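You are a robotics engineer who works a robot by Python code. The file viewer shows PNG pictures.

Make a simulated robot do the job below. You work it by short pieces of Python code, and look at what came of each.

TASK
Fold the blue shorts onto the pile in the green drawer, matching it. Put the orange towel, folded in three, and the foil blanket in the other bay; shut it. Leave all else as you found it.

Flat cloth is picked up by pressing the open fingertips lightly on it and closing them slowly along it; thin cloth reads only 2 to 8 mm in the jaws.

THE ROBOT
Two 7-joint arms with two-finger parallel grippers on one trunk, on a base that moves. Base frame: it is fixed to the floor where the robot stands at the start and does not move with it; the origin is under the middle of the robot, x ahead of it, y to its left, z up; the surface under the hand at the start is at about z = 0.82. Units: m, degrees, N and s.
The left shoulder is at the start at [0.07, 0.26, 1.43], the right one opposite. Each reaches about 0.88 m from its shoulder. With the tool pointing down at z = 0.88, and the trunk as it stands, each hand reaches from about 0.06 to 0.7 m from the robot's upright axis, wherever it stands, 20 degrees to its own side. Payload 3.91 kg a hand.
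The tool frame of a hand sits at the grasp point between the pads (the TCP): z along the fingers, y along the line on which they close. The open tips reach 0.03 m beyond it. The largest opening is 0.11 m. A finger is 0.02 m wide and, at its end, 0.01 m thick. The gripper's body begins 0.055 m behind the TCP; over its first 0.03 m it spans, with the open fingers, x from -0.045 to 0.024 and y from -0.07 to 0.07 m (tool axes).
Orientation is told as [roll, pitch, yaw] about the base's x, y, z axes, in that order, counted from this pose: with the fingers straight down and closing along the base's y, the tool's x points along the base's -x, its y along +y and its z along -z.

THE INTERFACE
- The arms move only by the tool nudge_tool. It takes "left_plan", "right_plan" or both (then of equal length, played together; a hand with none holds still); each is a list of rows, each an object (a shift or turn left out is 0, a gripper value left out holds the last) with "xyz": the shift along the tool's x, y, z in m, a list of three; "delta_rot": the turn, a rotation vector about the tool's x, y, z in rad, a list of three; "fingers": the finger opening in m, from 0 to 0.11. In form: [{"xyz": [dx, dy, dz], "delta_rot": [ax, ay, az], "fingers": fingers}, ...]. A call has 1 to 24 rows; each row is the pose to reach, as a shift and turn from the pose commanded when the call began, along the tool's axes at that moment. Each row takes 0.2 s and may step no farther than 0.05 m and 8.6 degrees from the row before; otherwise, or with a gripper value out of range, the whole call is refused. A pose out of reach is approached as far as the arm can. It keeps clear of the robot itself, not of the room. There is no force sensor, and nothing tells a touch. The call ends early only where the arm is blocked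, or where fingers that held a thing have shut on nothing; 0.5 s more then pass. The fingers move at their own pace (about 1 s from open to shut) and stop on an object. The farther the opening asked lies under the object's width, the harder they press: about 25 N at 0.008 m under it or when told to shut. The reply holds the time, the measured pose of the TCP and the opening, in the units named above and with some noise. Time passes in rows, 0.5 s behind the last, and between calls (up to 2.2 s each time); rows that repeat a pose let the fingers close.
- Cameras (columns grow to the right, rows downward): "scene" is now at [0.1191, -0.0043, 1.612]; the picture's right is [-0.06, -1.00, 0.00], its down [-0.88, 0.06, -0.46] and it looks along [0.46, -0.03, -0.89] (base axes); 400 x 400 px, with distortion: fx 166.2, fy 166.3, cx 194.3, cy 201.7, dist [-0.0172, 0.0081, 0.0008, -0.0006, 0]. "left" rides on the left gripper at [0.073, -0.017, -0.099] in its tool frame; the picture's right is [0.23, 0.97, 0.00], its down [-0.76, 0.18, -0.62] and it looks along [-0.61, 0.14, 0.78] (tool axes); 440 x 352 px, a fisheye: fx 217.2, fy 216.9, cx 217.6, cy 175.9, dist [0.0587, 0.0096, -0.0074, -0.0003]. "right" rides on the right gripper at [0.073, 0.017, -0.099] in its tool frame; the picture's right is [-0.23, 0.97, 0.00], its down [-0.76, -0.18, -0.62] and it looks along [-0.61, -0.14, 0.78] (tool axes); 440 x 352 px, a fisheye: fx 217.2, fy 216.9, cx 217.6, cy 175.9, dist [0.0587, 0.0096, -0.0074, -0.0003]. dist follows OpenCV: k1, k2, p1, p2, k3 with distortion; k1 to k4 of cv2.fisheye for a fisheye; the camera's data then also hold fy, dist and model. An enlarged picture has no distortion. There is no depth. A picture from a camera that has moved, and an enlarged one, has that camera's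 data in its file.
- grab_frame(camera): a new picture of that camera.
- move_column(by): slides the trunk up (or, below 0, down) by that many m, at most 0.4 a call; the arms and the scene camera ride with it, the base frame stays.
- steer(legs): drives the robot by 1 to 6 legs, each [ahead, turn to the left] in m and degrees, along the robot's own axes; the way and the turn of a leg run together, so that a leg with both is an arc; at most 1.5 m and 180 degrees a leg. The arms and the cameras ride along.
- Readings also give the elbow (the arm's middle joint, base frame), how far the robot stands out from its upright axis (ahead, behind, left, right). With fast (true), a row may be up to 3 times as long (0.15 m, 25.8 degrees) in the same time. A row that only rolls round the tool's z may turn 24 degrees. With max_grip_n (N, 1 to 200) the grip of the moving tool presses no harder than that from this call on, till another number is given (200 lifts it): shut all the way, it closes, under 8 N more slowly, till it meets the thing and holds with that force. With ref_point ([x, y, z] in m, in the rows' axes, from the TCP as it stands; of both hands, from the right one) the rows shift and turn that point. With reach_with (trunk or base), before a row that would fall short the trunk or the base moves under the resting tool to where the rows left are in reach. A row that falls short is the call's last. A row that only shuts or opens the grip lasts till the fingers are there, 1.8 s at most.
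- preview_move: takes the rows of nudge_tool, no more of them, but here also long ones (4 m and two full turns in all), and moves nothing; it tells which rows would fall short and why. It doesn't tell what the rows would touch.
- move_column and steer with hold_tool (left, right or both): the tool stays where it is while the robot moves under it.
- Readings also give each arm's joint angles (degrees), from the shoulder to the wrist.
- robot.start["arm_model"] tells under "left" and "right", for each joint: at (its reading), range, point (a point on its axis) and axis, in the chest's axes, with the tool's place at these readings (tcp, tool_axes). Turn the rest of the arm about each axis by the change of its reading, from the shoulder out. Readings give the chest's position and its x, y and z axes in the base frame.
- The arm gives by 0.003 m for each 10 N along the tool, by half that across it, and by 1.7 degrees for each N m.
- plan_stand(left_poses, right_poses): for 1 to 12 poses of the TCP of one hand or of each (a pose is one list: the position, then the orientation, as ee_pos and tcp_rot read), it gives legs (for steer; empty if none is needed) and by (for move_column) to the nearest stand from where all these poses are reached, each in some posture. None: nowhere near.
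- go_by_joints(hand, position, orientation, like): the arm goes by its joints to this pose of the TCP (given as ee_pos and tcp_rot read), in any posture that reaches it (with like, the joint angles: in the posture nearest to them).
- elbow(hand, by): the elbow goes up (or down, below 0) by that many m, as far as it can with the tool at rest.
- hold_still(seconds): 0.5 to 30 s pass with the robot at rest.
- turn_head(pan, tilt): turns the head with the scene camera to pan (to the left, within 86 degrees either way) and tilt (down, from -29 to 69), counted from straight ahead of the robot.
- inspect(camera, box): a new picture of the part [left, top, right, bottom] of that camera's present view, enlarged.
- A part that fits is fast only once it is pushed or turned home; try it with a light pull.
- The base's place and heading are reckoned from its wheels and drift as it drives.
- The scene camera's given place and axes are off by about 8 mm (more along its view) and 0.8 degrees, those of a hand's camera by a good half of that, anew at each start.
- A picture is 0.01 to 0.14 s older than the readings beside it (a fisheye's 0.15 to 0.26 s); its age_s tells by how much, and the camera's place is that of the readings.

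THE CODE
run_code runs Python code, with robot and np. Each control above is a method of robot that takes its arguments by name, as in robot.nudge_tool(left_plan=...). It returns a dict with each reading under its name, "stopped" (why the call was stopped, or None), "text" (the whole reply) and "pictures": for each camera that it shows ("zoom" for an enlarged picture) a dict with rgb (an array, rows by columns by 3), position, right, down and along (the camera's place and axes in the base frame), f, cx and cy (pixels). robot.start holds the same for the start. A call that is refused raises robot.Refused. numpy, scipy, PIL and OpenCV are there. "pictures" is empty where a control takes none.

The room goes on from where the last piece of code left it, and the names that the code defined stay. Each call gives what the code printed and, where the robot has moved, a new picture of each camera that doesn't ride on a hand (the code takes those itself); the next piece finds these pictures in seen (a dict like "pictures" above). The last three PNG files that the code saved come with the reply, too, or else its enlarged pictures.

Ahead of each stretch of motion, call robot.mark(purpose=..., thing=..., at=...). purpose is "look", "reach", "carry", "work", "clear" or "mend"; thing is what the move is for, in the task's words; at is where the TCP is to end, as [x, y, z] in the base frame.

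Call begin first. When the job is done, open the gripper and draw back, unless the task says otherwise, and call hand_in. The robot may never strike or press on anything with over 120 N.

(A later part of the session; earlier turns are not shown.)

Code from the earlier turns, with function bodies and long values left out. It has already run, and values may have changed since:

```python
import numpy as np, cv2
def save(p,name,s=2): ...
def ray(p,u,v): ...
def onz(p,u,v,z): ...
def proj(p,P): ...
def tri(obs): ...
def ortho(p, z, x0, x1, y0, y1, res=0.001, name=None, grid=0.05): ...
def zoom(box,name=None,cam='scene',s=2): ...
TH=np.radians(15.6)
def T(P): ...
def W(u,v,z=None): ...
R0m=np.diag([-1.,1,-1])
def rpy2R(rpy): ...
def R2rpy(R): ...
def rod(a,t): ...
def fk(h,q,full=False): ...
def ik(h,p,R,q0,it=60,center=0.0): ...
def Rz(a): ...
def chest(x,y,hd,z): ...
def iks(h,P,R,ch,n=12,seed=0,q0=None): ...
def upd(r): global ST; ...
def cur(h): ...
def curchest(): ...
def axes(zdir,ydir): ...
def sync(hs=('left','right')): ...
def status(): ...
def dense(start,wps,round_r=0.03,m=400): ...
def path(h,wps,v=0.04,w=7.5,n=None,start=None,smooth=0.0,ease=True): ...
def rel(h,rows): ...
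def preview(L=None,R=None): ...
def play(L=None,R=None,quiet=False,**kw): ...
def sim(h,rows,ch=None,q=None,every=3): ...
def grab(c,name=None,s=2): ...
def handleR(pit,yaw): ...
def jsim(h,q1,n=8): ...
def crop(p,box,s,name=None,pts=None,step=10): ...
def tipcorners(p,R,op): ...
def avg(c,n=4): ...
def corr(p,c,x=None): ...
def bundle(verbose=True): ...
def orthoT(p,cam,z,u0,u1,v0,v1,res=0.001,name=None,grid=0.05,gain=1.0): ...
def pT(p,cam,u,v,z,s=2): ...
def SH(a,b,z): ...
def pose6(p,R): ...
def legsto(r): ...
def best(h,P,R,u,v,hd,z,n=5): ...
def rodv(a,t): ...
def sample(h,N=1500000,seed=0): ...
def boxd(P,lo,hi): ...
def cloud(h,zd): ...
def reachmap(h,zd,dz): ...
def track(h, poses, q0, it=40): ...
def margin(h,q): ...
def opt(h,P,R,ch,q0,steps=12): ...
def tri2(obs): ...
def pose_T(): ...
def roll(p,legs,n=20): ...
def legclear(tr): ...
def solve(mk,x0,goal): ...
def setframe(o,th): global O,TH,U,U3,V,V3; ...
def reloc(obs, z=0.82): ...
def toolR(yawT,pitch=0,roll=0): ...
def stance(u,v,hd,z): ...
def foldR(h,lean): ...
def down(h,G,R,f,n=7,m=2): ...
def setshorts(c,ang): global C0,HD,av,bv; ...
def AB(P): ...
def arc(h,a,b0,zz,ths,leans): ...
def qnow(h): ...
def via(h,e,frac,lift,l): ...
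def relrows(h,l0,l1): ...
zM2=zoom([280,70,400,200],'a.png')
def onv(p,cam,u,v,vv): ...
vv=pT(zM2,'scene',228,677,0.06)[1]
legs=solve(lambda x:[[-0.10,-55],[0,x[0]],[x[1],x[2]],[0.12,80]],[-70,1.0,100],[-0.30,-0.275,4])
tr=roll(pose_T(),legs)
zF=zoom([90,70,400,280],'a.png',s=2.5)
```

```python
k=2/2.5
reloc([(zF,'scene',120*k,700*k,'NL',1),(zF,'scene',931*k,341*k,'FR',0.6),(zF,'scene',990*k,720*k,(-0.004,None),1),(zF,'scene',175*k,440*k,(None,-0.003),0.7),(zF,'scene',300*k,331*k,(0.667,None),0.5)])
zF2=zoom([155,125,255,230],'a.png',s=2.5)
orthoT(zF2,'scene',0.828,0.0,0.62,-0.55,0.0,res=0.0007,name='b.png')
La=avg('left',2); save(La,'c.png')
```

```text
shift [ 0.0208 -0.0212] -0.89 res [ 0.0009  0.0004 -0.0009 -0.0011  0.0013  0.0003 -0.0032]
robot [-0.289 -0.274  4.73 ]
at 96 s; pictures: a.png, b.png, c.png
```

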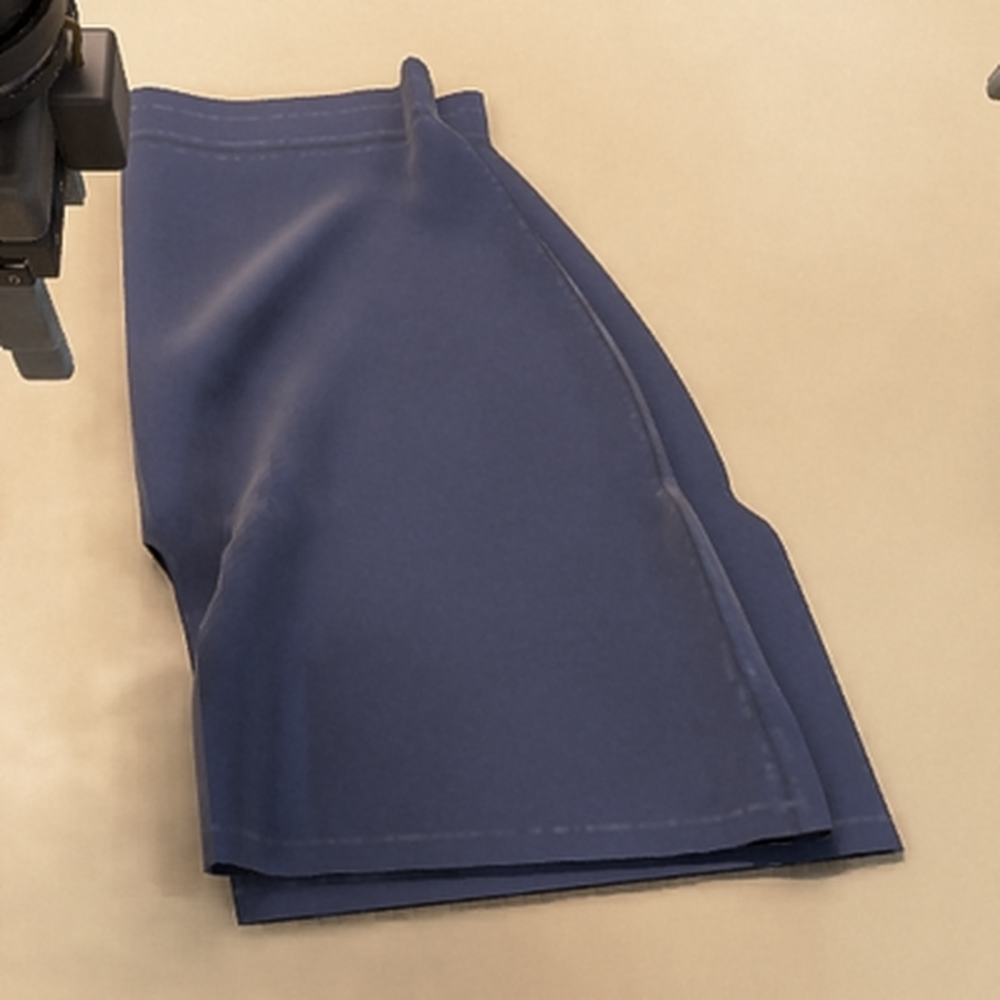

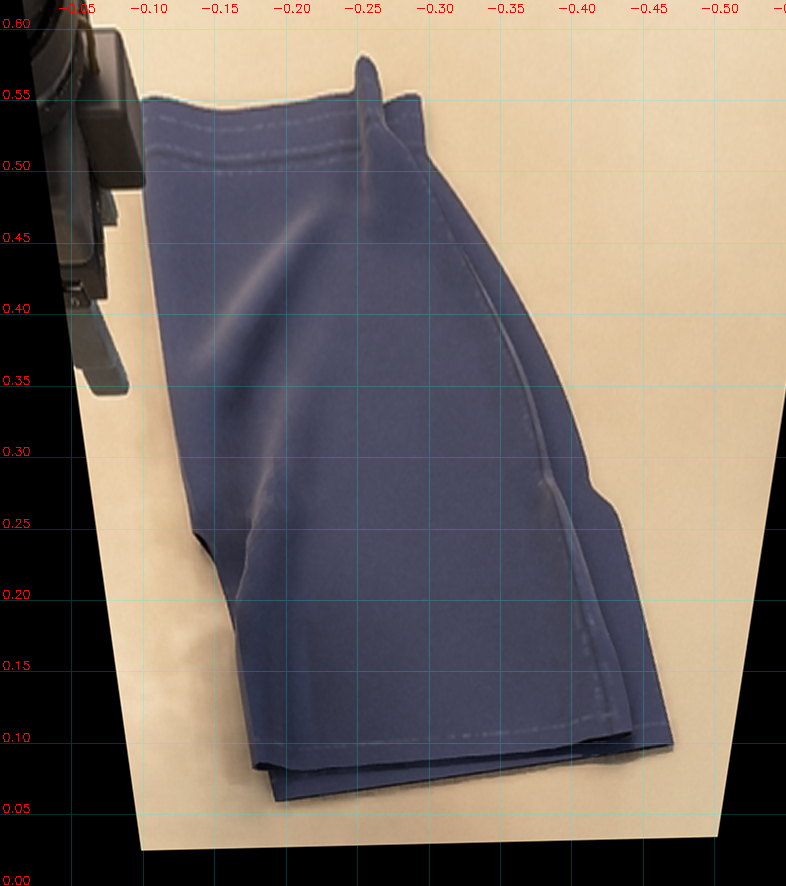

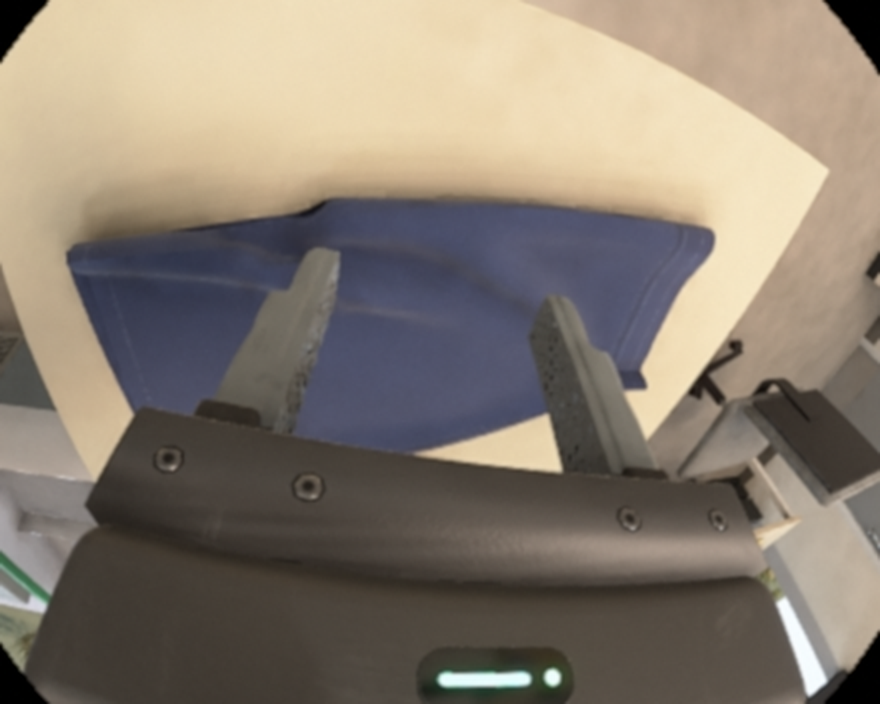

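```python
setshorts([0.241,-0.134],7.7)
def crossR(h,yaw,lean=0): return Rz(np.degrees(TH)+yaw)@rod(np.array([0,1.,0]),np.radians(-lean))@Rz(-90 if h=='left' else 90)@R0m
GL=SH(0.0185,-0.043,0.853); GR=SH(0.0185,-0.231,0.853)
RLc=crossR('left',7.7); RRc=crossR('right',7.7)
def down2(h,G,R,f,n=9,m=2,up=0.06):
    r1=path(h,[(G+[0,0,up],R,f),(G+[0,0,0.015],R,f)],n=n,smooth=0.8)
    return r1+path(h,[(G,R,f)],n=m,start=r1[-1],ease=False)
rl=down2('left',GL,RLc,0.075); rr=down2('right',GR,RRc,0.075)
r=preview(L=rl,R=rr)
if 'every row' in r['text']:
    robot.mark(purpose='reach',thing='blue shorts',at=[float(a) for a in GR])
    play(L=rl,R=rr)
    Lb=avg('left',2); Rb=avg('right',2); save(Lb,'b.png'); save(Rb,'c.png')
```

```text
every row is in reach
left T [ 0.265 -0.174  0.855] W [0.7   0.153 0.855] rpy [-0.2, 0.2, -65.9] open 0.0741 err [-0.4 -0.3  2.1] 0.4 q [84.0, -1.5, -117.1, 64.6, -63.3, 5.9, 71.3] elbT [ 0.131 -0.011  1.224]
right T [ 0.29  -0.36   0.855] W [ 0.778 -0.018  0.855] rpy [-0.3, 0.2, 114.3] open 0.0752 err [-0.3 -0.1  1.6] 0.4 q [84.3, 10.9, -115.8, 72.2, -62.8, 2.3, 60.5] elbT [ 0.177 -0.536  1.226]
base [0.1983, -0.1015, 21.4] [-0.289 -0.274] chest z 1.2771 out [0.63, 0.28, 0.32, 0.38] t 98.9 stopped None
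at 99 s; pictures: scene, b.png, c.png
```

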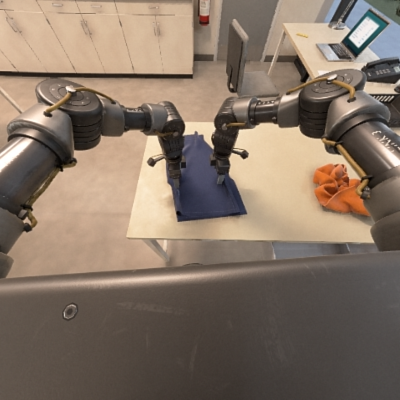

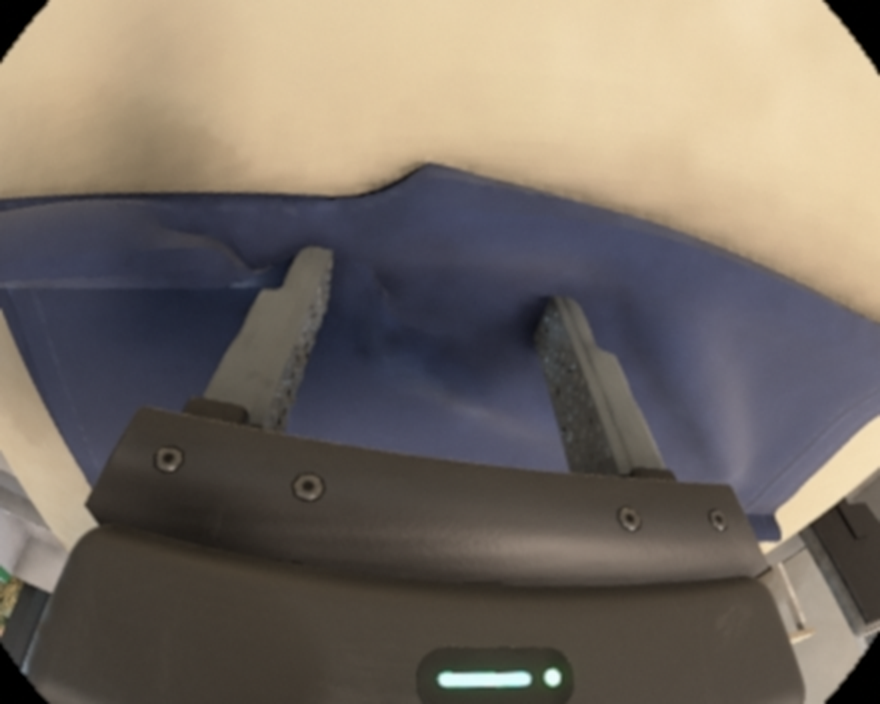

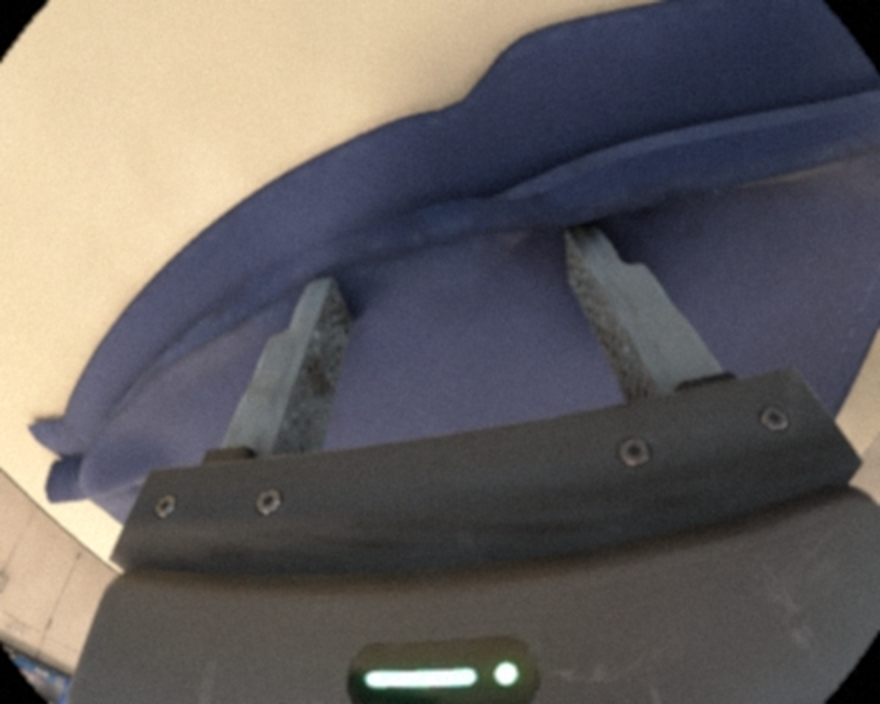

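```python
fs=[0.068,0.06,0.052,0.044,0.036,0.028,0.02,0.012,0.0,0.0]
play(L=[[GL,RLc,f] for f in fs],R=[[GR,RRc,f] for f in fs])
Lb=avg('left',2); Rb=avg('right',2); save(Lb,'b.png'); save(Rb,'c.png')
zF3=zoom([155,125,255,230],'a.png',s=2.5)
```

```text
left T [ 0.265 -0.175  0.856] W [0.701 0.153 0.856] rpy [0.2, -0.2, -65.8] open 0.0081 err [ 0.3 -0.4  2.6] 0.3 q [84.0, -1.0, -116.7, 65.2, -62.9, 5.2, 71.5] elbT [ 0.131 -0.008  1.224]
right T [ 0.29  -0.36   0.857] W [ 0.778 -0.017  0.857] rpy [-0.5, 0.1, 114.4] open 0.0101 err [-0.1  0.8  3.8] 0.5 q [84.5, 11.1, -115.5, 72.5, -62.9, 2.0, 60.5] elbT [ 0.176 -0.537  1.228]
base [0.1983, -0.1015, 21.4] [-0.289 -0.274] chest z 1.2771 out [0.63, 0.28, 0.33, 0.39] t 103.6 stopped None
at 104 s; pictures: scene, b.png, c.png, a.png
```

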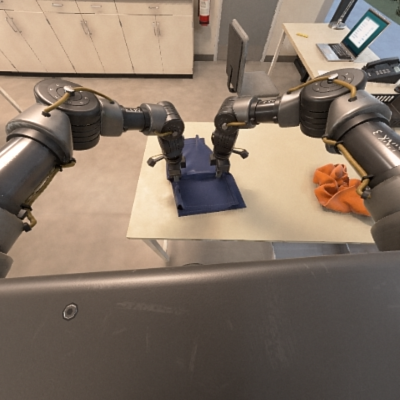

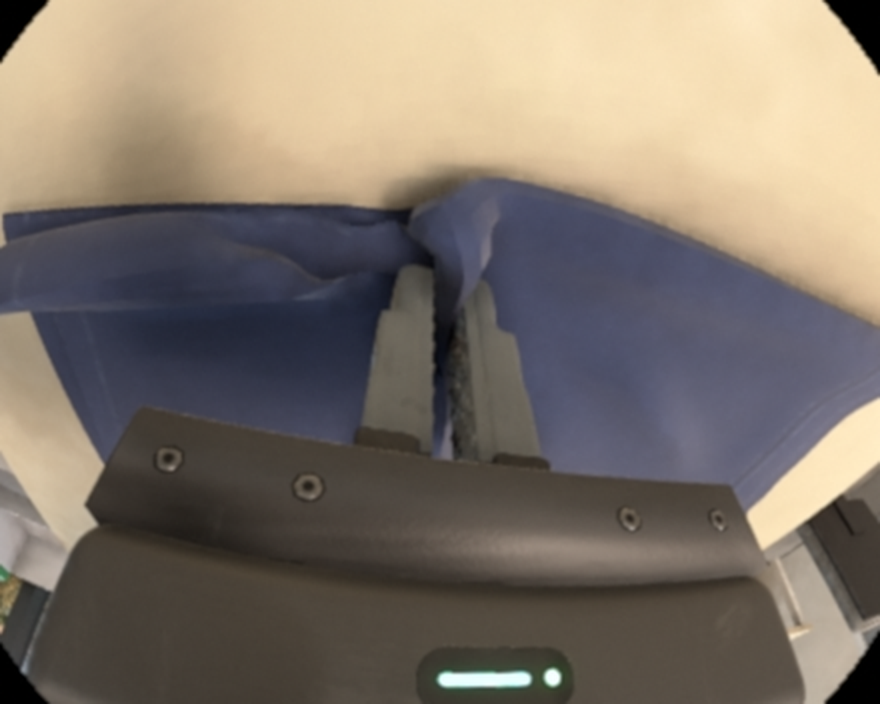

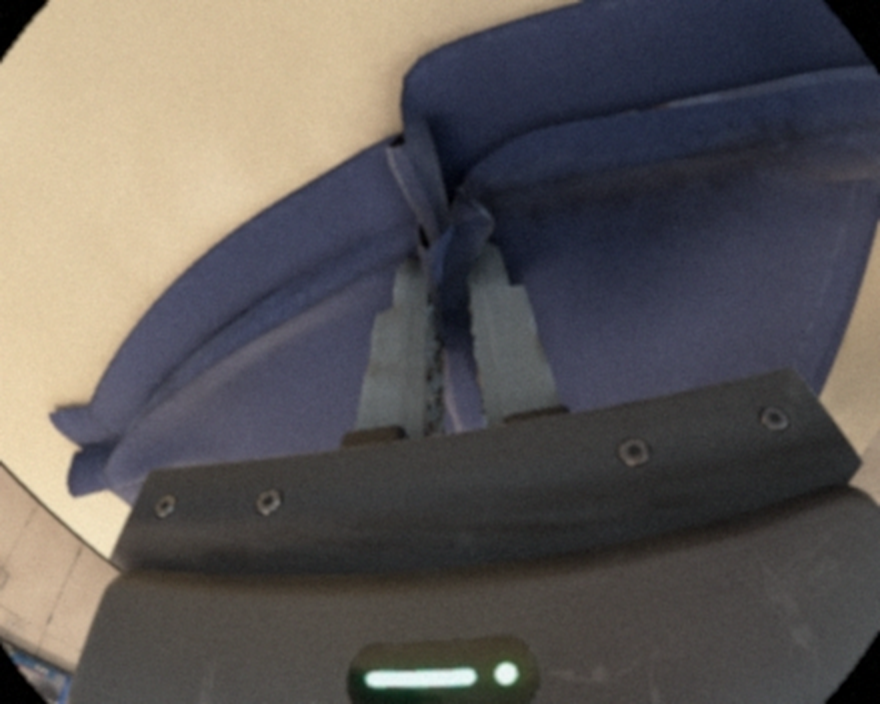

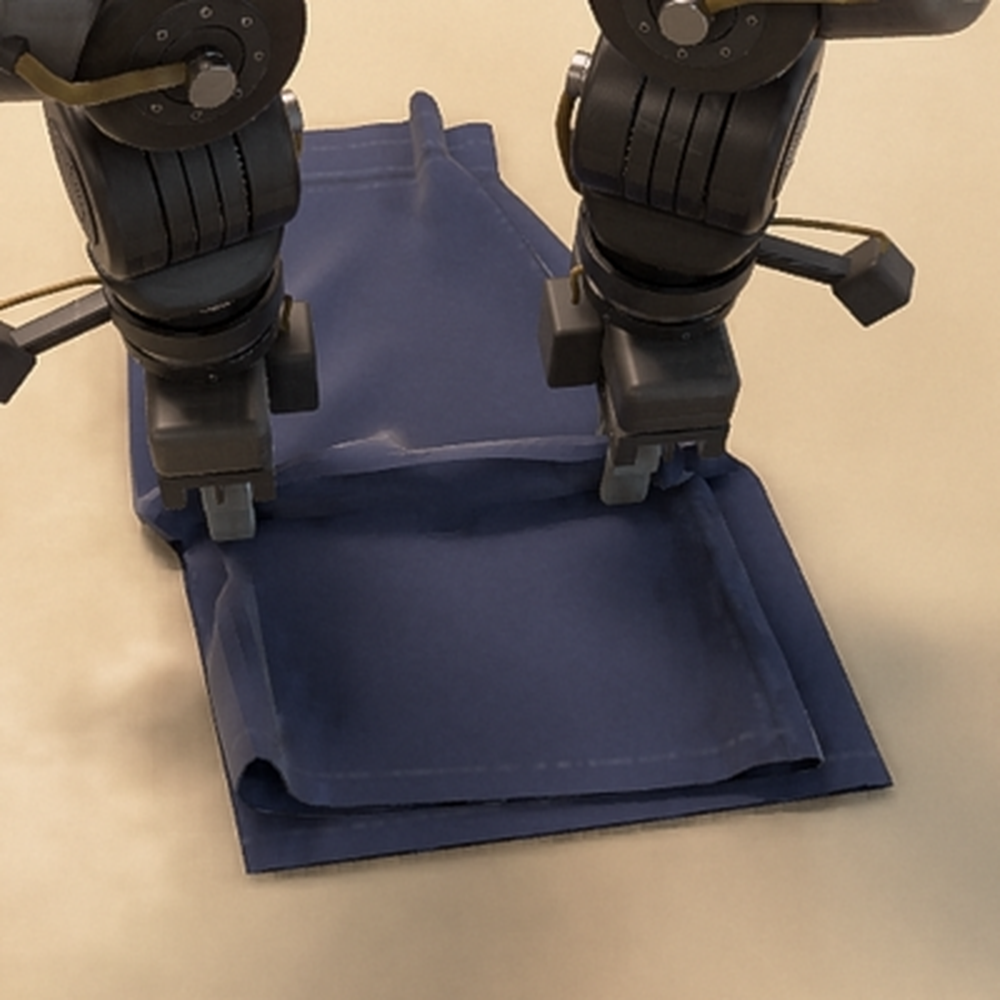

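```python
robot.mark(purpose='carry',thing='blue shorts',at=[float(a) for a in W(-0.33,-0.82,0.75)])
rl=path('left',[(GL+[0,0,0.105],RLc,0)],n=7); rr=path('right',[(GR+[0,0,0.105],RRc,0)],n=7)
r=preview(L=rl,R=rr)
if 'every row' in r['text']:
    play(L=rl,R=rr)
    Lb=avg('left',2); Rb=avg('right',2); save(Lb,'b.png'); save(Rb,'c.png')
    zF3=zoom([155,125,255,230],'a.png',s=2.5)
```

```text
every row is in reach
left T [ 0.266 -0.175  0.959] W [0.702 0.153 0.959] rpy [0.1, -0.3, -65.7] open 0.0079 err [ 0.8 -0.4  0.7] 0.3 q [95.7, 2.1, -112.0, 76.2, -69.8, 10.6, 77.6] elbT [0.134 0.011 1.297]
right T [ 0.291 -0.36   0.958] W [ 0.779 -0.018  0.958] rpy [0.0, 0.0, 114.4] open 0.0092 err [0.6 0.1 0.3] 0.0 q [95.5, 14.0, -111.2, 82.2, -71.0, 7.9, 65.7] elbT [ 0.178 -0.556  1.296]
base [0.1983, -0.1015, 21.4] [-0.289 -0.274] chest z 1.2712 out [0.63, 0.28, 0.33, 0.4] t 105.5 stopped None
at 106 s; pictures: scene, b.png, c.png, a.png
```

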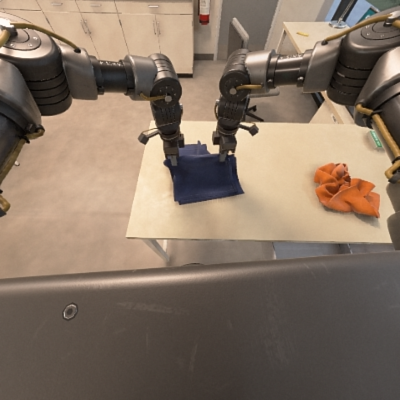

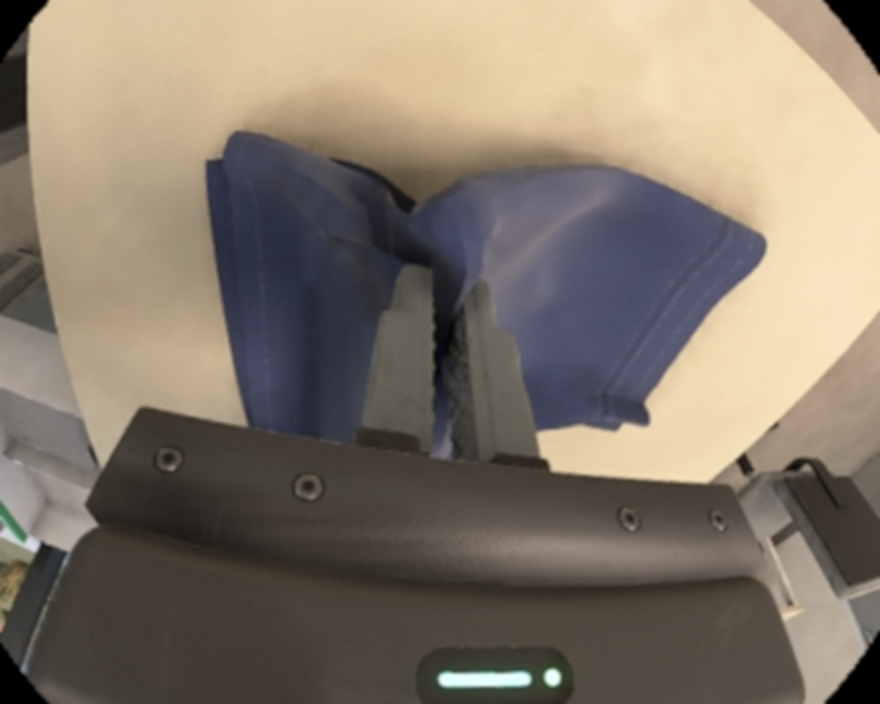

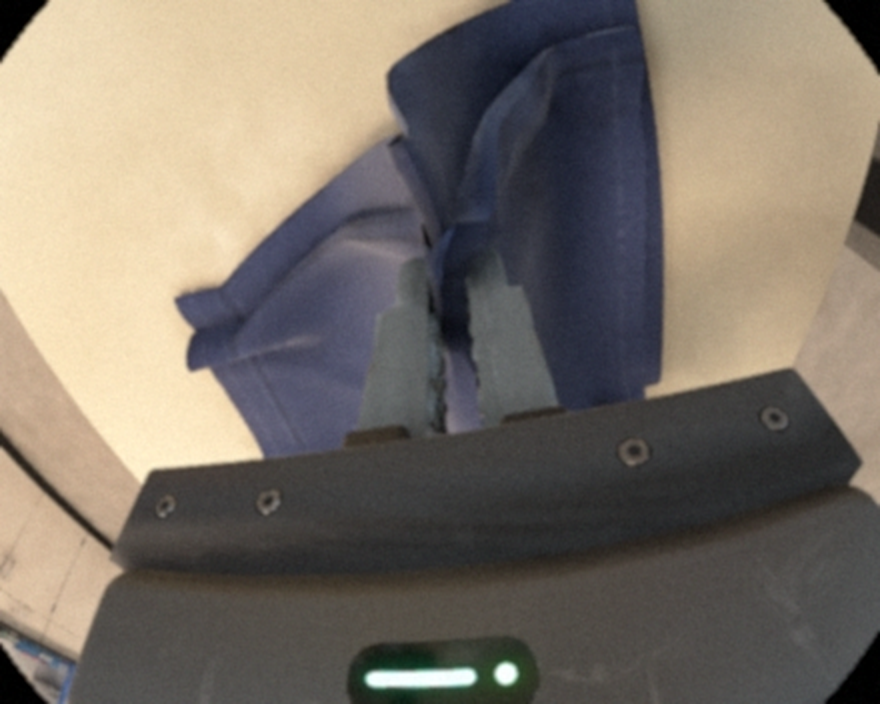

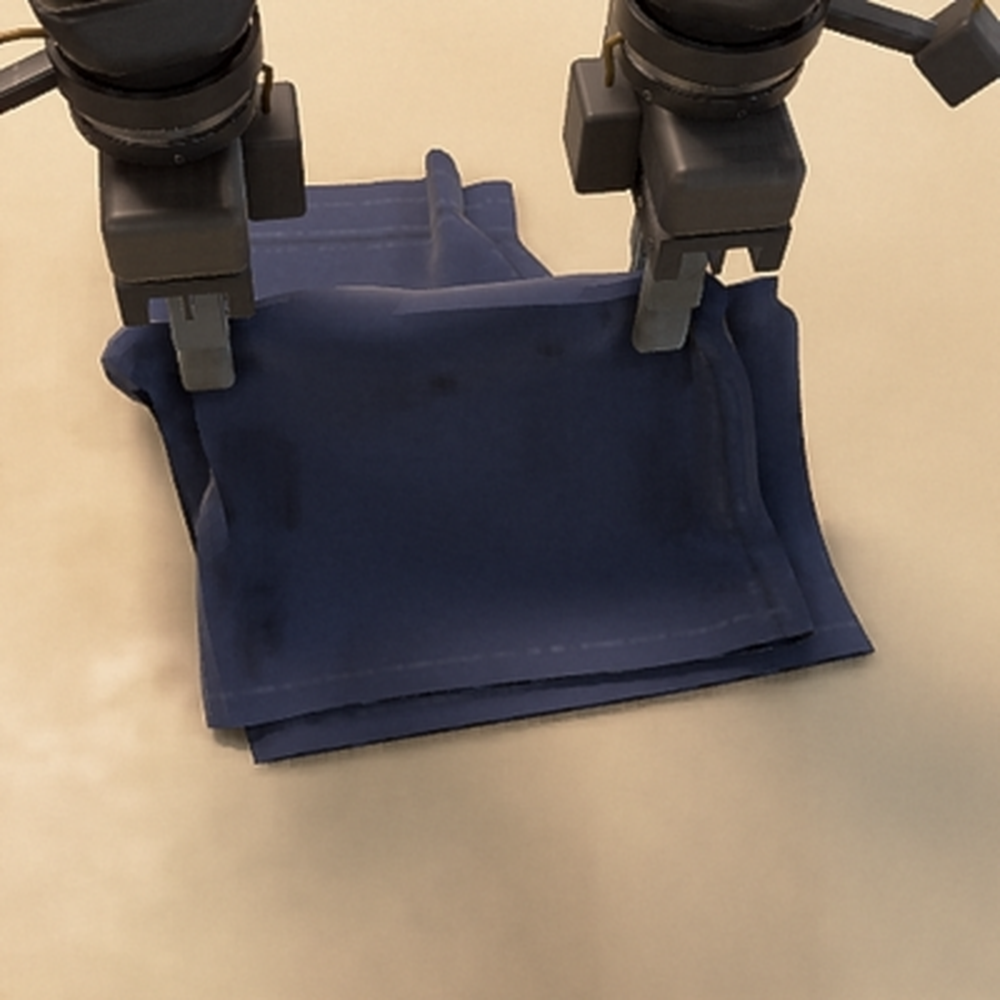

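```python
r=upd(robot.move_column(by=0.155)); sync(); status()
Lb=avg('left',2); Rb=avg('right',2); save(Lb,'b.png'); save(Rb,'c.png')
zF3=zoom([145,125,255,235],'a.png',s=2)
def tipTCP(u,v,z,R): return W(u,v,z)-0.03*R[:,2]
for (u,v,hd) in [(-0.55,-0.35,-42),(-0.58,-0.40,-38),(-0.6,-0.45,-30),(-0.63,-0.5,-25),(-0.5,-0.35,-50)]:
  for zc in (1.2,1.25):
    chh=stance(u,v,hd,zc); o=[]
    for h,vv in (('left',-0.637),('right',-0.825)):
        o.append([round(opt(h,tipTCP(uu,vv,z,crossR(h,0,l)),crossR(h,0,l),chh,qnow(h))[1]) for uu,z,l in [(-0.07,0.95,10),(-0.15,0.86,15),(-0.23,0.785,15),(-0.305,0.738,15),(-0.33,0.85,10)]])
    print(u,v,hd,zc,o)
```

```text
left T [ 0.266 -0.174  1.112] W [0.702 0.153 1.112] rpy [0.0, -0.3, -65.8] open 0.0079 err [0. 0. 0.] 0.0 q [95.8, 2.0, -112.5, 76.3, -69.3, 10.8, 77.7] elbT [0.134 0.011 1.452]
right T [ 0.291 -0.36   1.111] W [ 0.779 -0.018  1.111] rpy [0.0, 0.0, 114.4] open 0.0092 err [0. 0. 0.] 0.0 q [95.5, 14.0, -111.2, 82.1, -71.0, 7.8, 65.7] elbT [ 0.178 -0.556  1.449]
base [0.1983, -0.1015, 21.4] [-0.289 -0.274] chest z 1.4249 out [0.63, 0.28, 0.33, 0.4] t 108.2 stopped None
-0.55 -0.35 -42 1.2 [[22, 17, 8, 2, 2], [19, 29, 32, 32, 26]]
-0.55 -0.35 -42 1.25 [[22, 17, 8, 2, 2], [19, 30, 33, 36, 28]]
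-0.58 -0.4 -38 1.2 [[22, 20, 11, 3, 4], [19, 30, 30, 31, 22]]
-0.58 -0.4 -38 1.25 [[22, 19, 12, 4, 4], [18, 30, 32, 35, 27]]
-0.6 -0.45 -30 1.2 [[23, 20, 11, 3, 4], [25, 28, 29, 28, 14]]
-0.6 -0.45 -30 1.25 [[22, 19, 12, 5, 3], [25, 29, 31, 32, 18]]
-0.63 -0.5 -25 1.2 [[23, 21, 15, 6, 7], [25, 28, 27, 26, 12]]
-0.63 -0.5 -25 1.25 [[22, 21, 15, 8, 6], [25, 28, 30, 30, 17]]
-0.5 -0.35 -50 1.2 [[21, 9, 3, -1, -1], [15, 30, 32, 33, 26]]
-0.5 -0.35 -50 1.25 [[21, 12, 8, 1, -1], [15, 30, 33, 35, 28]]
at 111 s; pictures: scene, b.png, c.png, a.png
```

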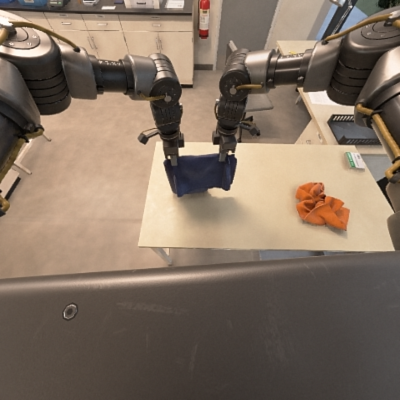

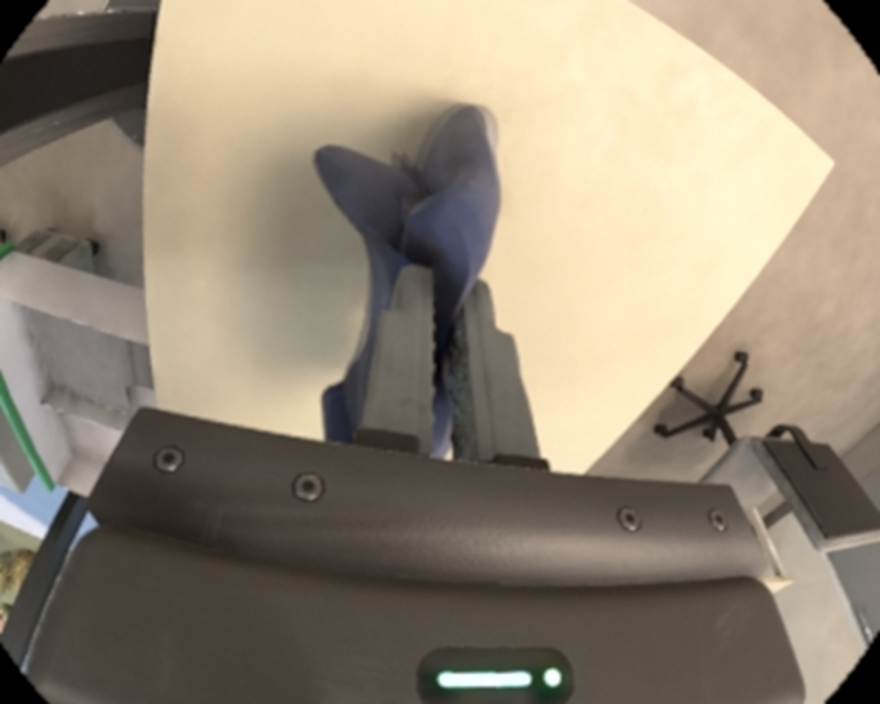

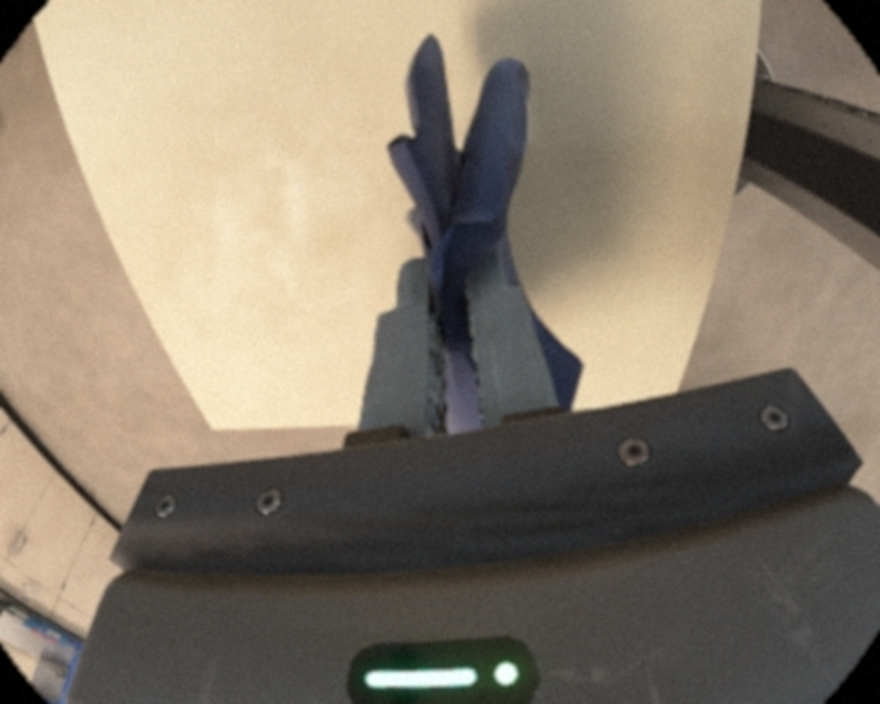

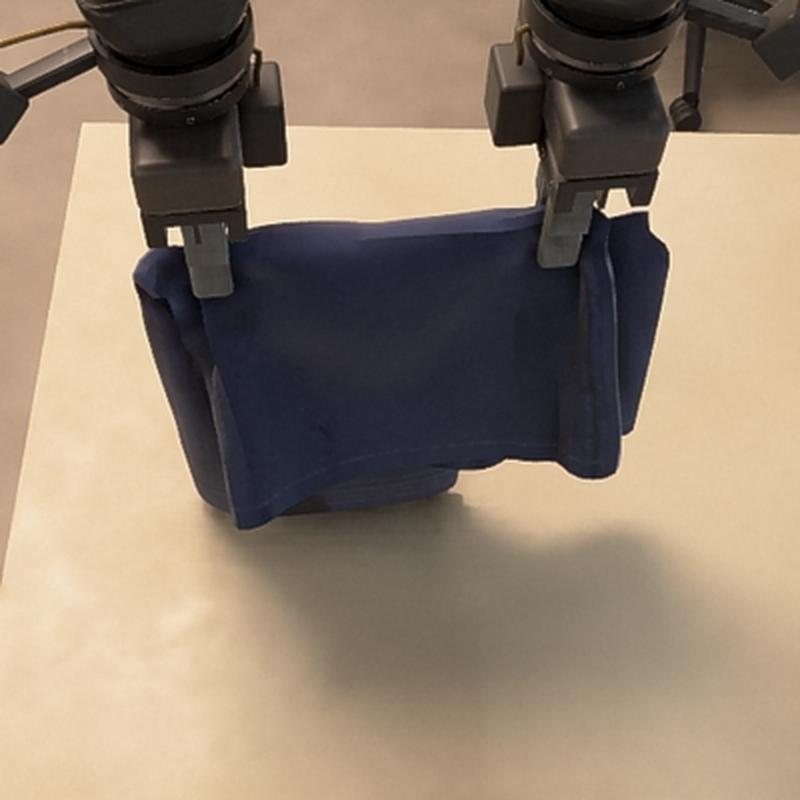

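```python
print('flare',tri2([('scene',zF3,243,527),('left',Lb,317,155),('right',Rb,583,367)]))
print('hem outer',tri2([('scene',zF3,612,474),('right',Rb,520,70)]))
DRW=[-0.465,0.0,-1.21,-0.56]
def colclear(tr):
    best=9
    xs=np.r_[np.linspace(-0.26,-0.04,6),np.linspace(-0.26,-0.04,6),[-0.26]*3,[-0.04]*3]; ys=np.r_[[-0.11]*6,[0.11]*6,[-0.055,0,0.055]*2]
    for x,y,h in tr:
        c,s=np.cos(np.radians(h)),np.sin(np.radians(h)); P=np.c_[x+c*xs-s*ys,y+s*xs+c*ys]
        best=min(best,boxd(P,[DRW[0],DRW[2]],[DRW[1],DRW[3]]).min(),boxd(P,[0,-1.285],[0.67,0]).min())
    ch_=min(boxd(tr[:,:2],[-0.95,-1.7],[-0.685,-0.935]).min(),boxd(tr[:,:2],[-2.0,-1.7],[-1.1,-1.0]).min())-0.28
    return round(best,3),round(ch_,3)
for goal in ([-0.67,-0.55,-19],[-0.68,-0.58,-15]):
    for L1,t1 in ((-0.15,0),(-0.22,5),(-0.2,20)):
        legs=solve(lambda x:[[L1,t1],[x[0],x[1]],[0,x[2]]],[-0.4,80,-100],goal); print(colclear(roll(pose_T(),legs)))
    for zc in (1.2,1.26):
        chh=stance(*goal,zc); o=[]
        for h,vv in (('left',-0.637),('right',-0.825)):
            o.append([round(opt(h,tipTCP(uu,vv,z,crossR(h,0,l)),crossR(h,0,l),chh,qnow(h))[1]) for uu,z,l in [(-0.05,0.93,25),(-0.15,0.85,25),(-0.23,0.785,20),(-0.305,0.738,12),(-0.33,0.85,5)]])
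        print(goal,zc,o)
```

```text
flare (array([ 0.19 , -0.186,  0.938]), array([0.0014, 0.0007, 0.001 ]))
hem outer (array([ 0.241, -0.416,  0.928]), array([0.0023, 0.0023]))
[[-0.15, 0.0], [-0.387, 88.062], [0.0, -111.793]] end [ -0.67  -0.55 -19.  ] leg clearance 0.102 ext [ -0.67  -0.55 -19.  ] [-0.3  -0.27 92.79]
(np.float64(0.082), np.float64(0.105))
[[-0.22, 5.0], [-0.333, 94.172], [0.0, -122.902]] end [ -0.67  -0.55 -19.  ] leg clearance 0.105 ext [ -0.68  -0.55 -19.  ] [ -0.3   -0.28 103.9 ]
(np.float64(0.036), np.float64(0.105))
[[-0.2, 20.0], [-0.303, 50.837], [0.0, -94.567]] end [ -0.67  -0.55 -19.  ] leg clearance 0.104 ext [ -0.67  -0.55 -19.  ] [-0.3  -0.27 75.57]
(np.float64(0.089), np.float64(0.105))
[-0.67, -0.55, -19] 1.2 [[21, 18, 16, 14, 16], [29, 29, 27, 25, 17]]
[-0.67, -0.55, -19] 1.26 [[21, 17, 15, 16, 16], [30, 31, 30, 28, 23]]
[[-0.15, 0.0], [-0.424, 91.76], [0.0, -111.491]] end [ -0.68  -0.58 -15.  ] leg clearance 0.102 ext [ -0.68  -0.58 -15.  ] [-0.3  -0.27 96.49]
(np.float64(0.076), np.float64(0.075))
[[-0.22, 5.0], [-0.37, 96.991], [0.0, -121.721]] end [ -0.68  -0.58 -15.  ] leg clearance 0.105 ext [ -0.69  -0.58 -15.  ] [ -0.3   -0.28 106.72]
(np.float64(0.035), np.float64(0.075))
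[[-0.2, 20.0], [-0.336, 54.932], [0.0, -94.662]] end [ -0.68  -0.58 -15.  ] leg clearance 0.104 ext [ -0.68  -0.58 -15.  ] [-0.3  -0.27 79.66]
(np.float64(0.09), np.float64(0.075))
[-0.68, -0.58, -15] 1.2 [[22, 19, 17, 16, 17], [29, 28, 26, 24, 15]]
[-0.68, -0.58, -15] 1.26 [[22, 19, 16, 16, 17], [30, 29, 29, 27, 21]]
at 111 s; pictures: none, as the robot has not moved
```

```python
legs=solve(lambda x:[[-0.2,20],[x[0],x[1]],[0,x[2]]],[-0.3,50,-95],[-0.675,-0.56,-17]); print(colclear(roll(pose_T(),legs)))
r=upd(robot.steer(legs=legs)); sync(); status(); print(pose_T())
zG=zoom([70,70,350,280],'a.png',s=2.5)
Lb=avg('left',2); Rb=avg('right',2); save(Lb,'b.png'); save(Rb,'c.png')
```

```text
[[-0.2, 20.0], [-0.315, 51.804], [0.0, -93.534]] end [ -0.675  -0.56  -17.   ] leg clearance 0.104 ext [ -0.67  -0.56 -17.  ] [-0.3  -0.27 76.53]
(np.float64(0.089), np.float64(0.095))
left T [-0.123 -0.655  1.113] W [ 0.467 -0.418  1.113] rpy [-0.2, 0.0, -85.3] open 0.0075 err [0. 0. 0.] 0.0 q [95.9, 1.7, -112.3, 75.7, -69.9, 11.2, 77.7] elbT [-0.185 -0.437  1.452]
right T [-0.163 -0.838  1.113] W [ 0.482 -0.605  1.113] rpy [0.0, 0.0, 94.3] open 0.0081 err [0. 0. 0.] 0.0 q [95.5, 14.2, -110.9, 82.4, -71.3, 7.7, 66.1] elbT [-0.334 -0.985  1.45 ]
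base [-0.097, -0.4842, 1.9] [-0.682 -0.556] chest z 1.4248 out [0.63, 0.28, 0.33, 0.4] t 120.6 stopped None
[ -0.68213844  -0.55598051 -14.76974451]
at 123 s; pictures: scene, a.png, b.png, c.png
```

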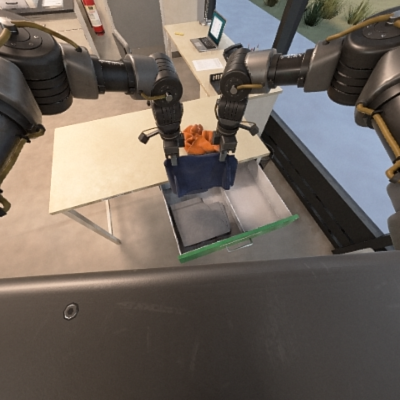

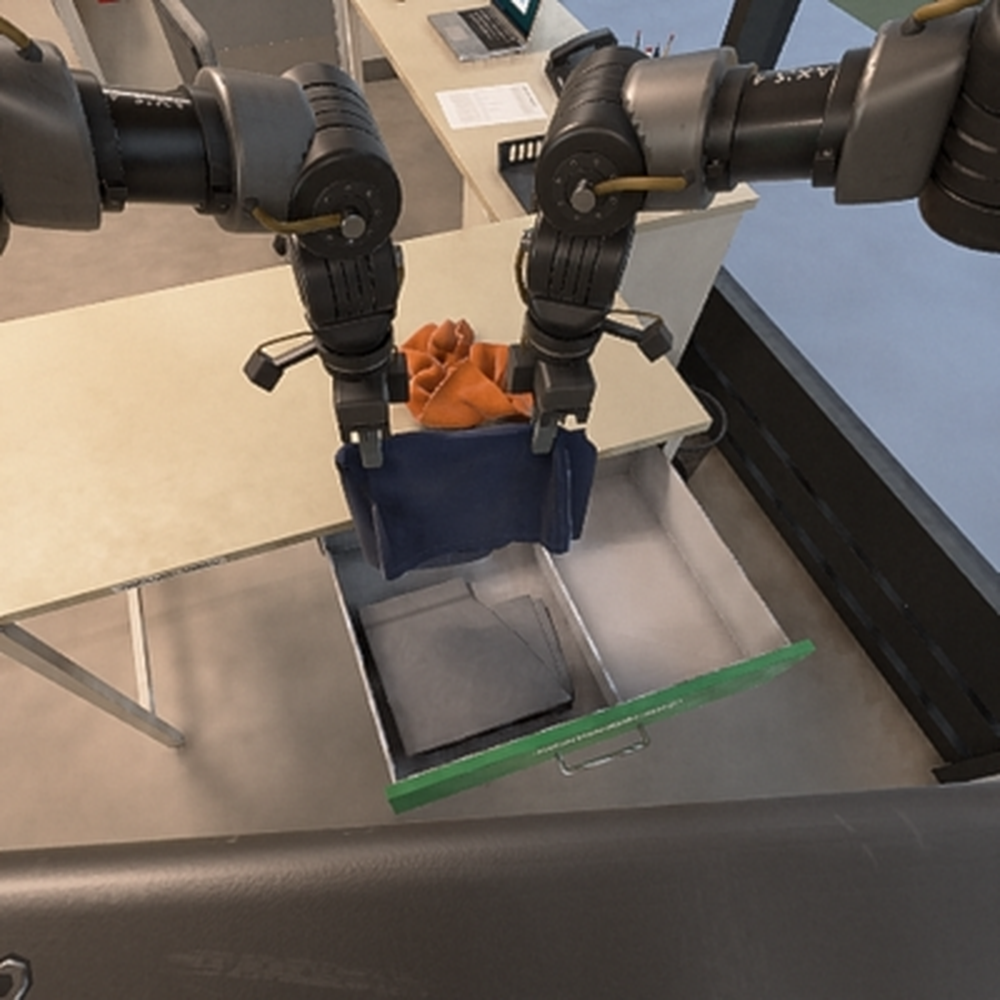

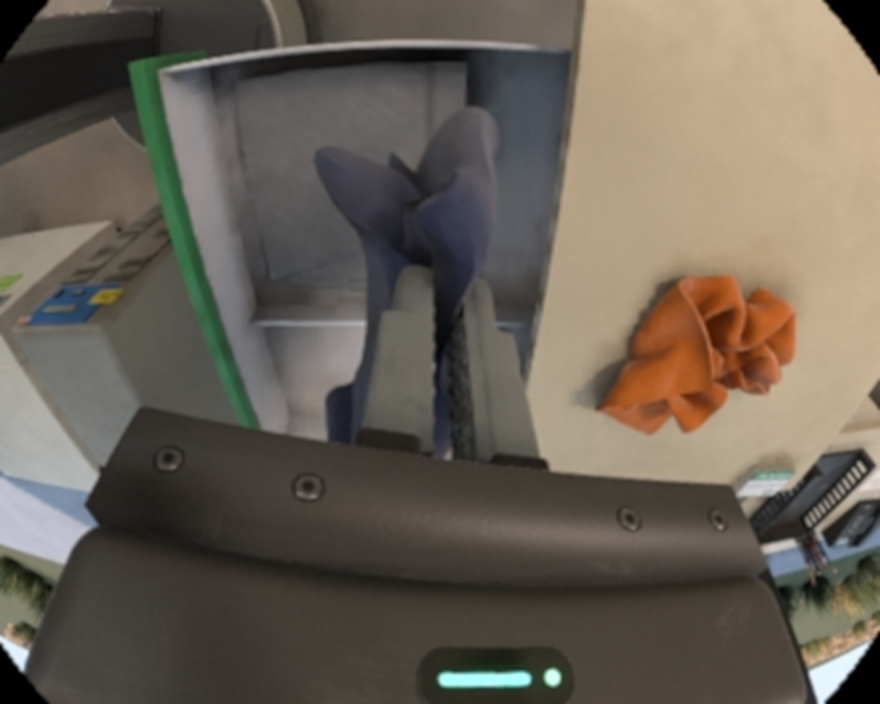

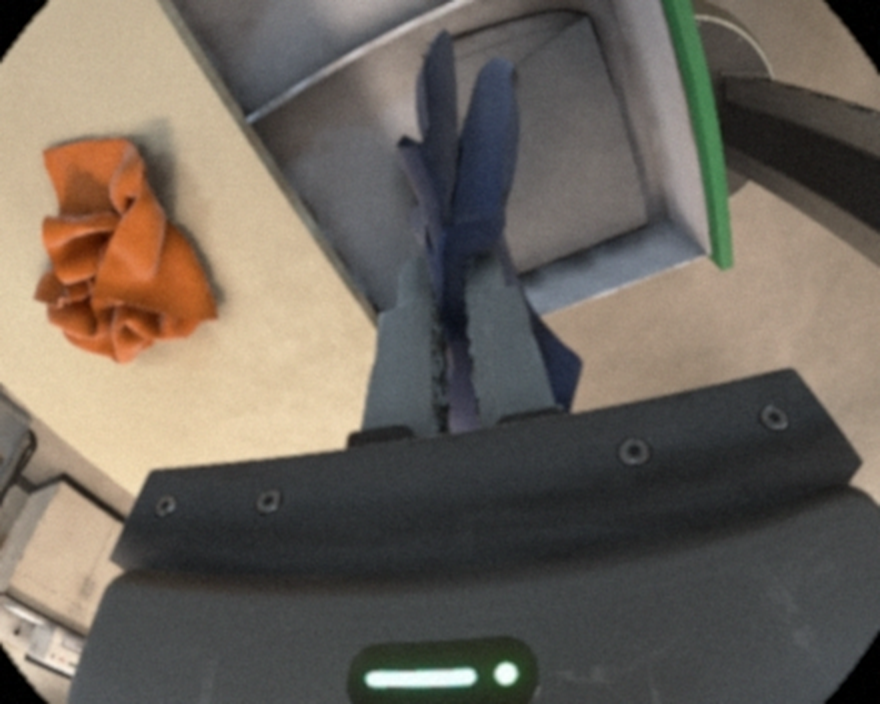

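```python
zG0=zoom([35,170,115,250]); zG1=zoom([150,170,310,275],'a.png',s=2.5); save(zG0,'b.png',1.5)
print(zG0['rgb'].shape)
Sg=grab('scene')
```

```text
(400, 400, 3)
at 123 s; pictures: a.png, b.png
```

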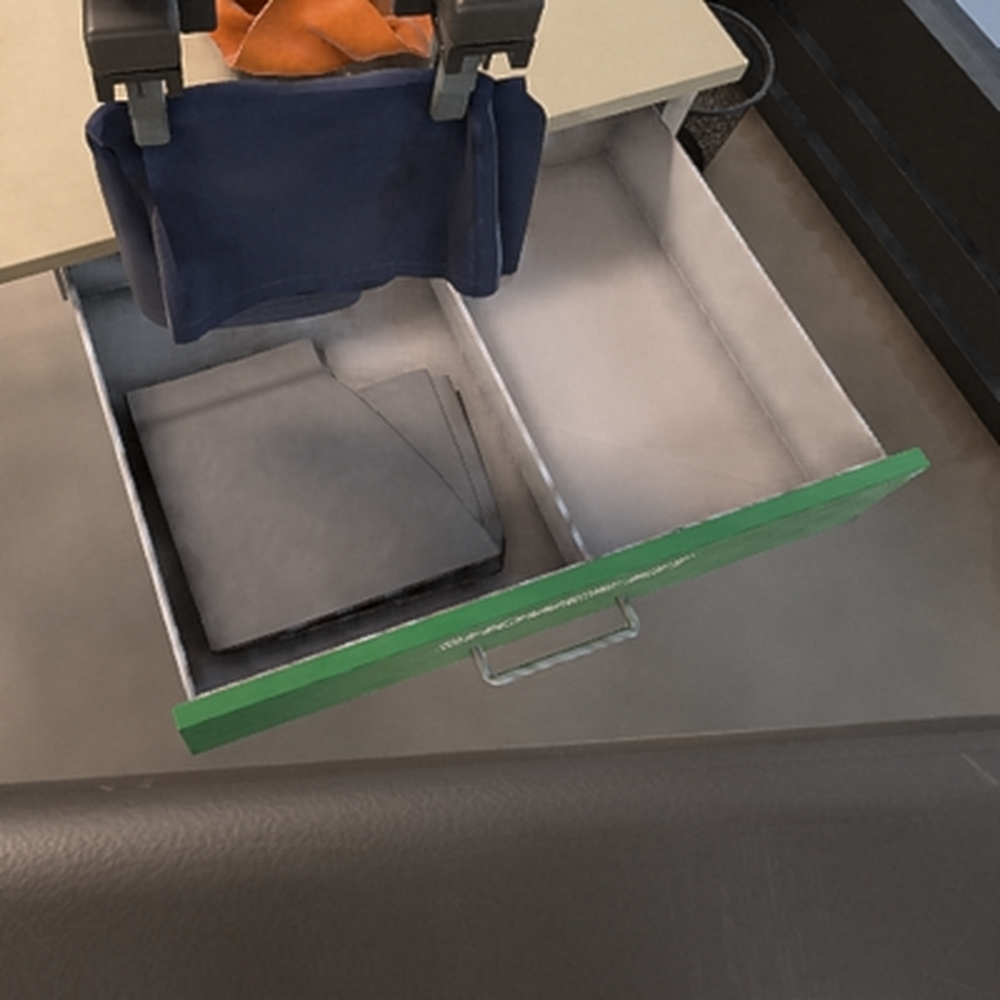

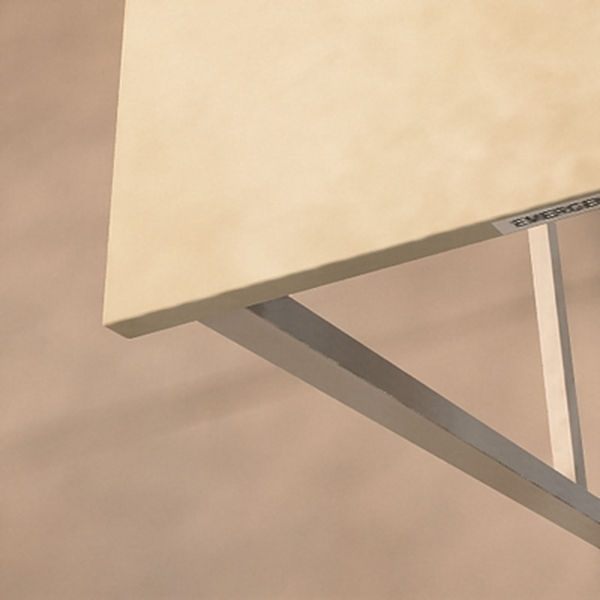

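```python
reloc([(zG0,'scene',103/0.75,324/0.75,'NL',1),(zG1,'scene',747*k,62*k,'NR',1)])
print('pile FL',tri2([('scene',zG1,212*k,650*k),('left',Lb,236,80),('right',Rb,649,225)]))
print('pile BL',tri2([('scene',zG1,128*k,393*k),('left',Lb,466,62)]))
print('pile FR',tri2([('scene',zG1,500*k,552*k),('left',Lb,270,278),('right',Rb,588,14)]))
print('pile waistR',pT(zG1,'scene',309*k,338*k,0.69),'hem',pT(zG1,'scene',425*k,369*k,0.686))
print('front top-left',tri2([('scene',zG1,172*k,708*k),('left',Lb,131,62)]))
print('front outer-left',tri2([('scene',zG1,179*k,729*k),('right',Rb,732,267)]))
print('wall top front',tri2([('scene',zG1,192*k,697*k),('left',Lb,160,70),('right',Rb,706,258)]))
print('front top right',pT(zG1,'scene',917*k,447*k,0.79),pT(zG1,'scene',930*k,463*k,0.79))
print('rwall',pT(zG1,'scene',885*k,455*k,0.78),pT(zG1,'scene',660*k,112*k,0.78),'div',pT(zG1,'scene',590*k,556*k,0.71),pT(zG1,'scene',455*k,292*k,0.71),'back',pT(zG1,'scene',607*k,153*k,0.665))
```

```text
shift [-0.0087  0.003 ] 0.43 res [ 0.     -0.0009 -0.      0.0009]
robot [ -0.679  -0.556 -15.195]
pile FL (array([-0.355, -0.604,  0.688]), array([0.0022, 0.0023, 0.0007]))
pile BL (array([-0.092, -0.598,  0.687]), array([0.0035, 0.0035]))
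pile FR (array([-0.357, -0.878,  0.682]), array([0.0033, 0.0048, 0.0024]))
pile waistR [-0.093 -0.789  0.69 ] hem [-0.161 -0.886  0.686]
front top-left (array([-0.412, -0.563,  0.805]), array([0.0011, 0.0011]))
front outer-left (array([-0.423, -0.563,  0.782]), array([0.0014, 0.0014]))
wall top front (array([-0.4  , -0.577,  0.767]), array([0.0031, 0.0043, 0.0054]))
front top right [-0.409 -1.216  0.79 ] [-0.424 -1.218  0.79 ]
rwall [-0.404 -1.194  0.78 ] [-0.006 -1.196  0.78 ] div [-0.389 -0.944  0.71 ] [-0.1   -0.941  0.71 ] back [ 0.038 -1.196  0.665]
at 123 s; pictures: none, as the robot has not moved
```

```python
VL,VR=-0.640,-0.828
def lay(h,u,z,l,f=0.0):
    R=crossR(h,0,l); return [tipTCP(u,VL if h=='left' else VR,z,R),R,f]
rl=path('left',[lay('left',-0.075,1.085,40)],n=9); rr=path('right',[lay('right',-0.075,1.085,40)],n=9)
r=preview(L=rl,R=rr)
keys=[(-0.075,1.085,40),(-0.16,1.0,40),(-0.24,0.94,28),(-0.305,0.89,12)]
preview(L=rl[::3]+[lay('left',*k_) for k_ in keys],R=rr[::3]+[lay('right',*k_) for k_ in keys])
if 'every row' in r['text']:
    play(L=rl,R=rr)
    zG2=zoom([130,120,270,260],'a.png',s=2)
    Lb=avg('left',2); Rb=avg('right',2); save(Lb,'b.png'); save(Rb,'c.png')
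```

```text
every row is in reach
every row is in reach
left T [-0.095 -0.641  1.109] W [ 0.486 -0.393  1.109] rpy [40.0, 0.0, -73.2] open 0.0075 err [-0.1 -1.1  0.8] 0.3 q [97.7, -3.0, -123.6, 96.6, -73.1, -32.4, 118.1] elbT [-0.191 -0.469  1.458]
right T [-0.095 -0.828  1.108] W [ 0.541 -0.572  1.108] rpy [-39.9, -0.1, 106.8] open 0.0079 err [-0.3 -0.4  0.5] 0.3 q [91.7, 20.7, -114.6, 98.2, -43.9, -36.1, 54.2] elbT [-0.355 -1.027  1.422]
base [-0.097, -0.4842, 1.9] [-0.679 -0.556] chest z 1.4239 out [0.66, 0.28, 0.32, 0.44] t 124.9 stopped None
at 127 s; pictures: scene, a.png, b.png, c.png
```

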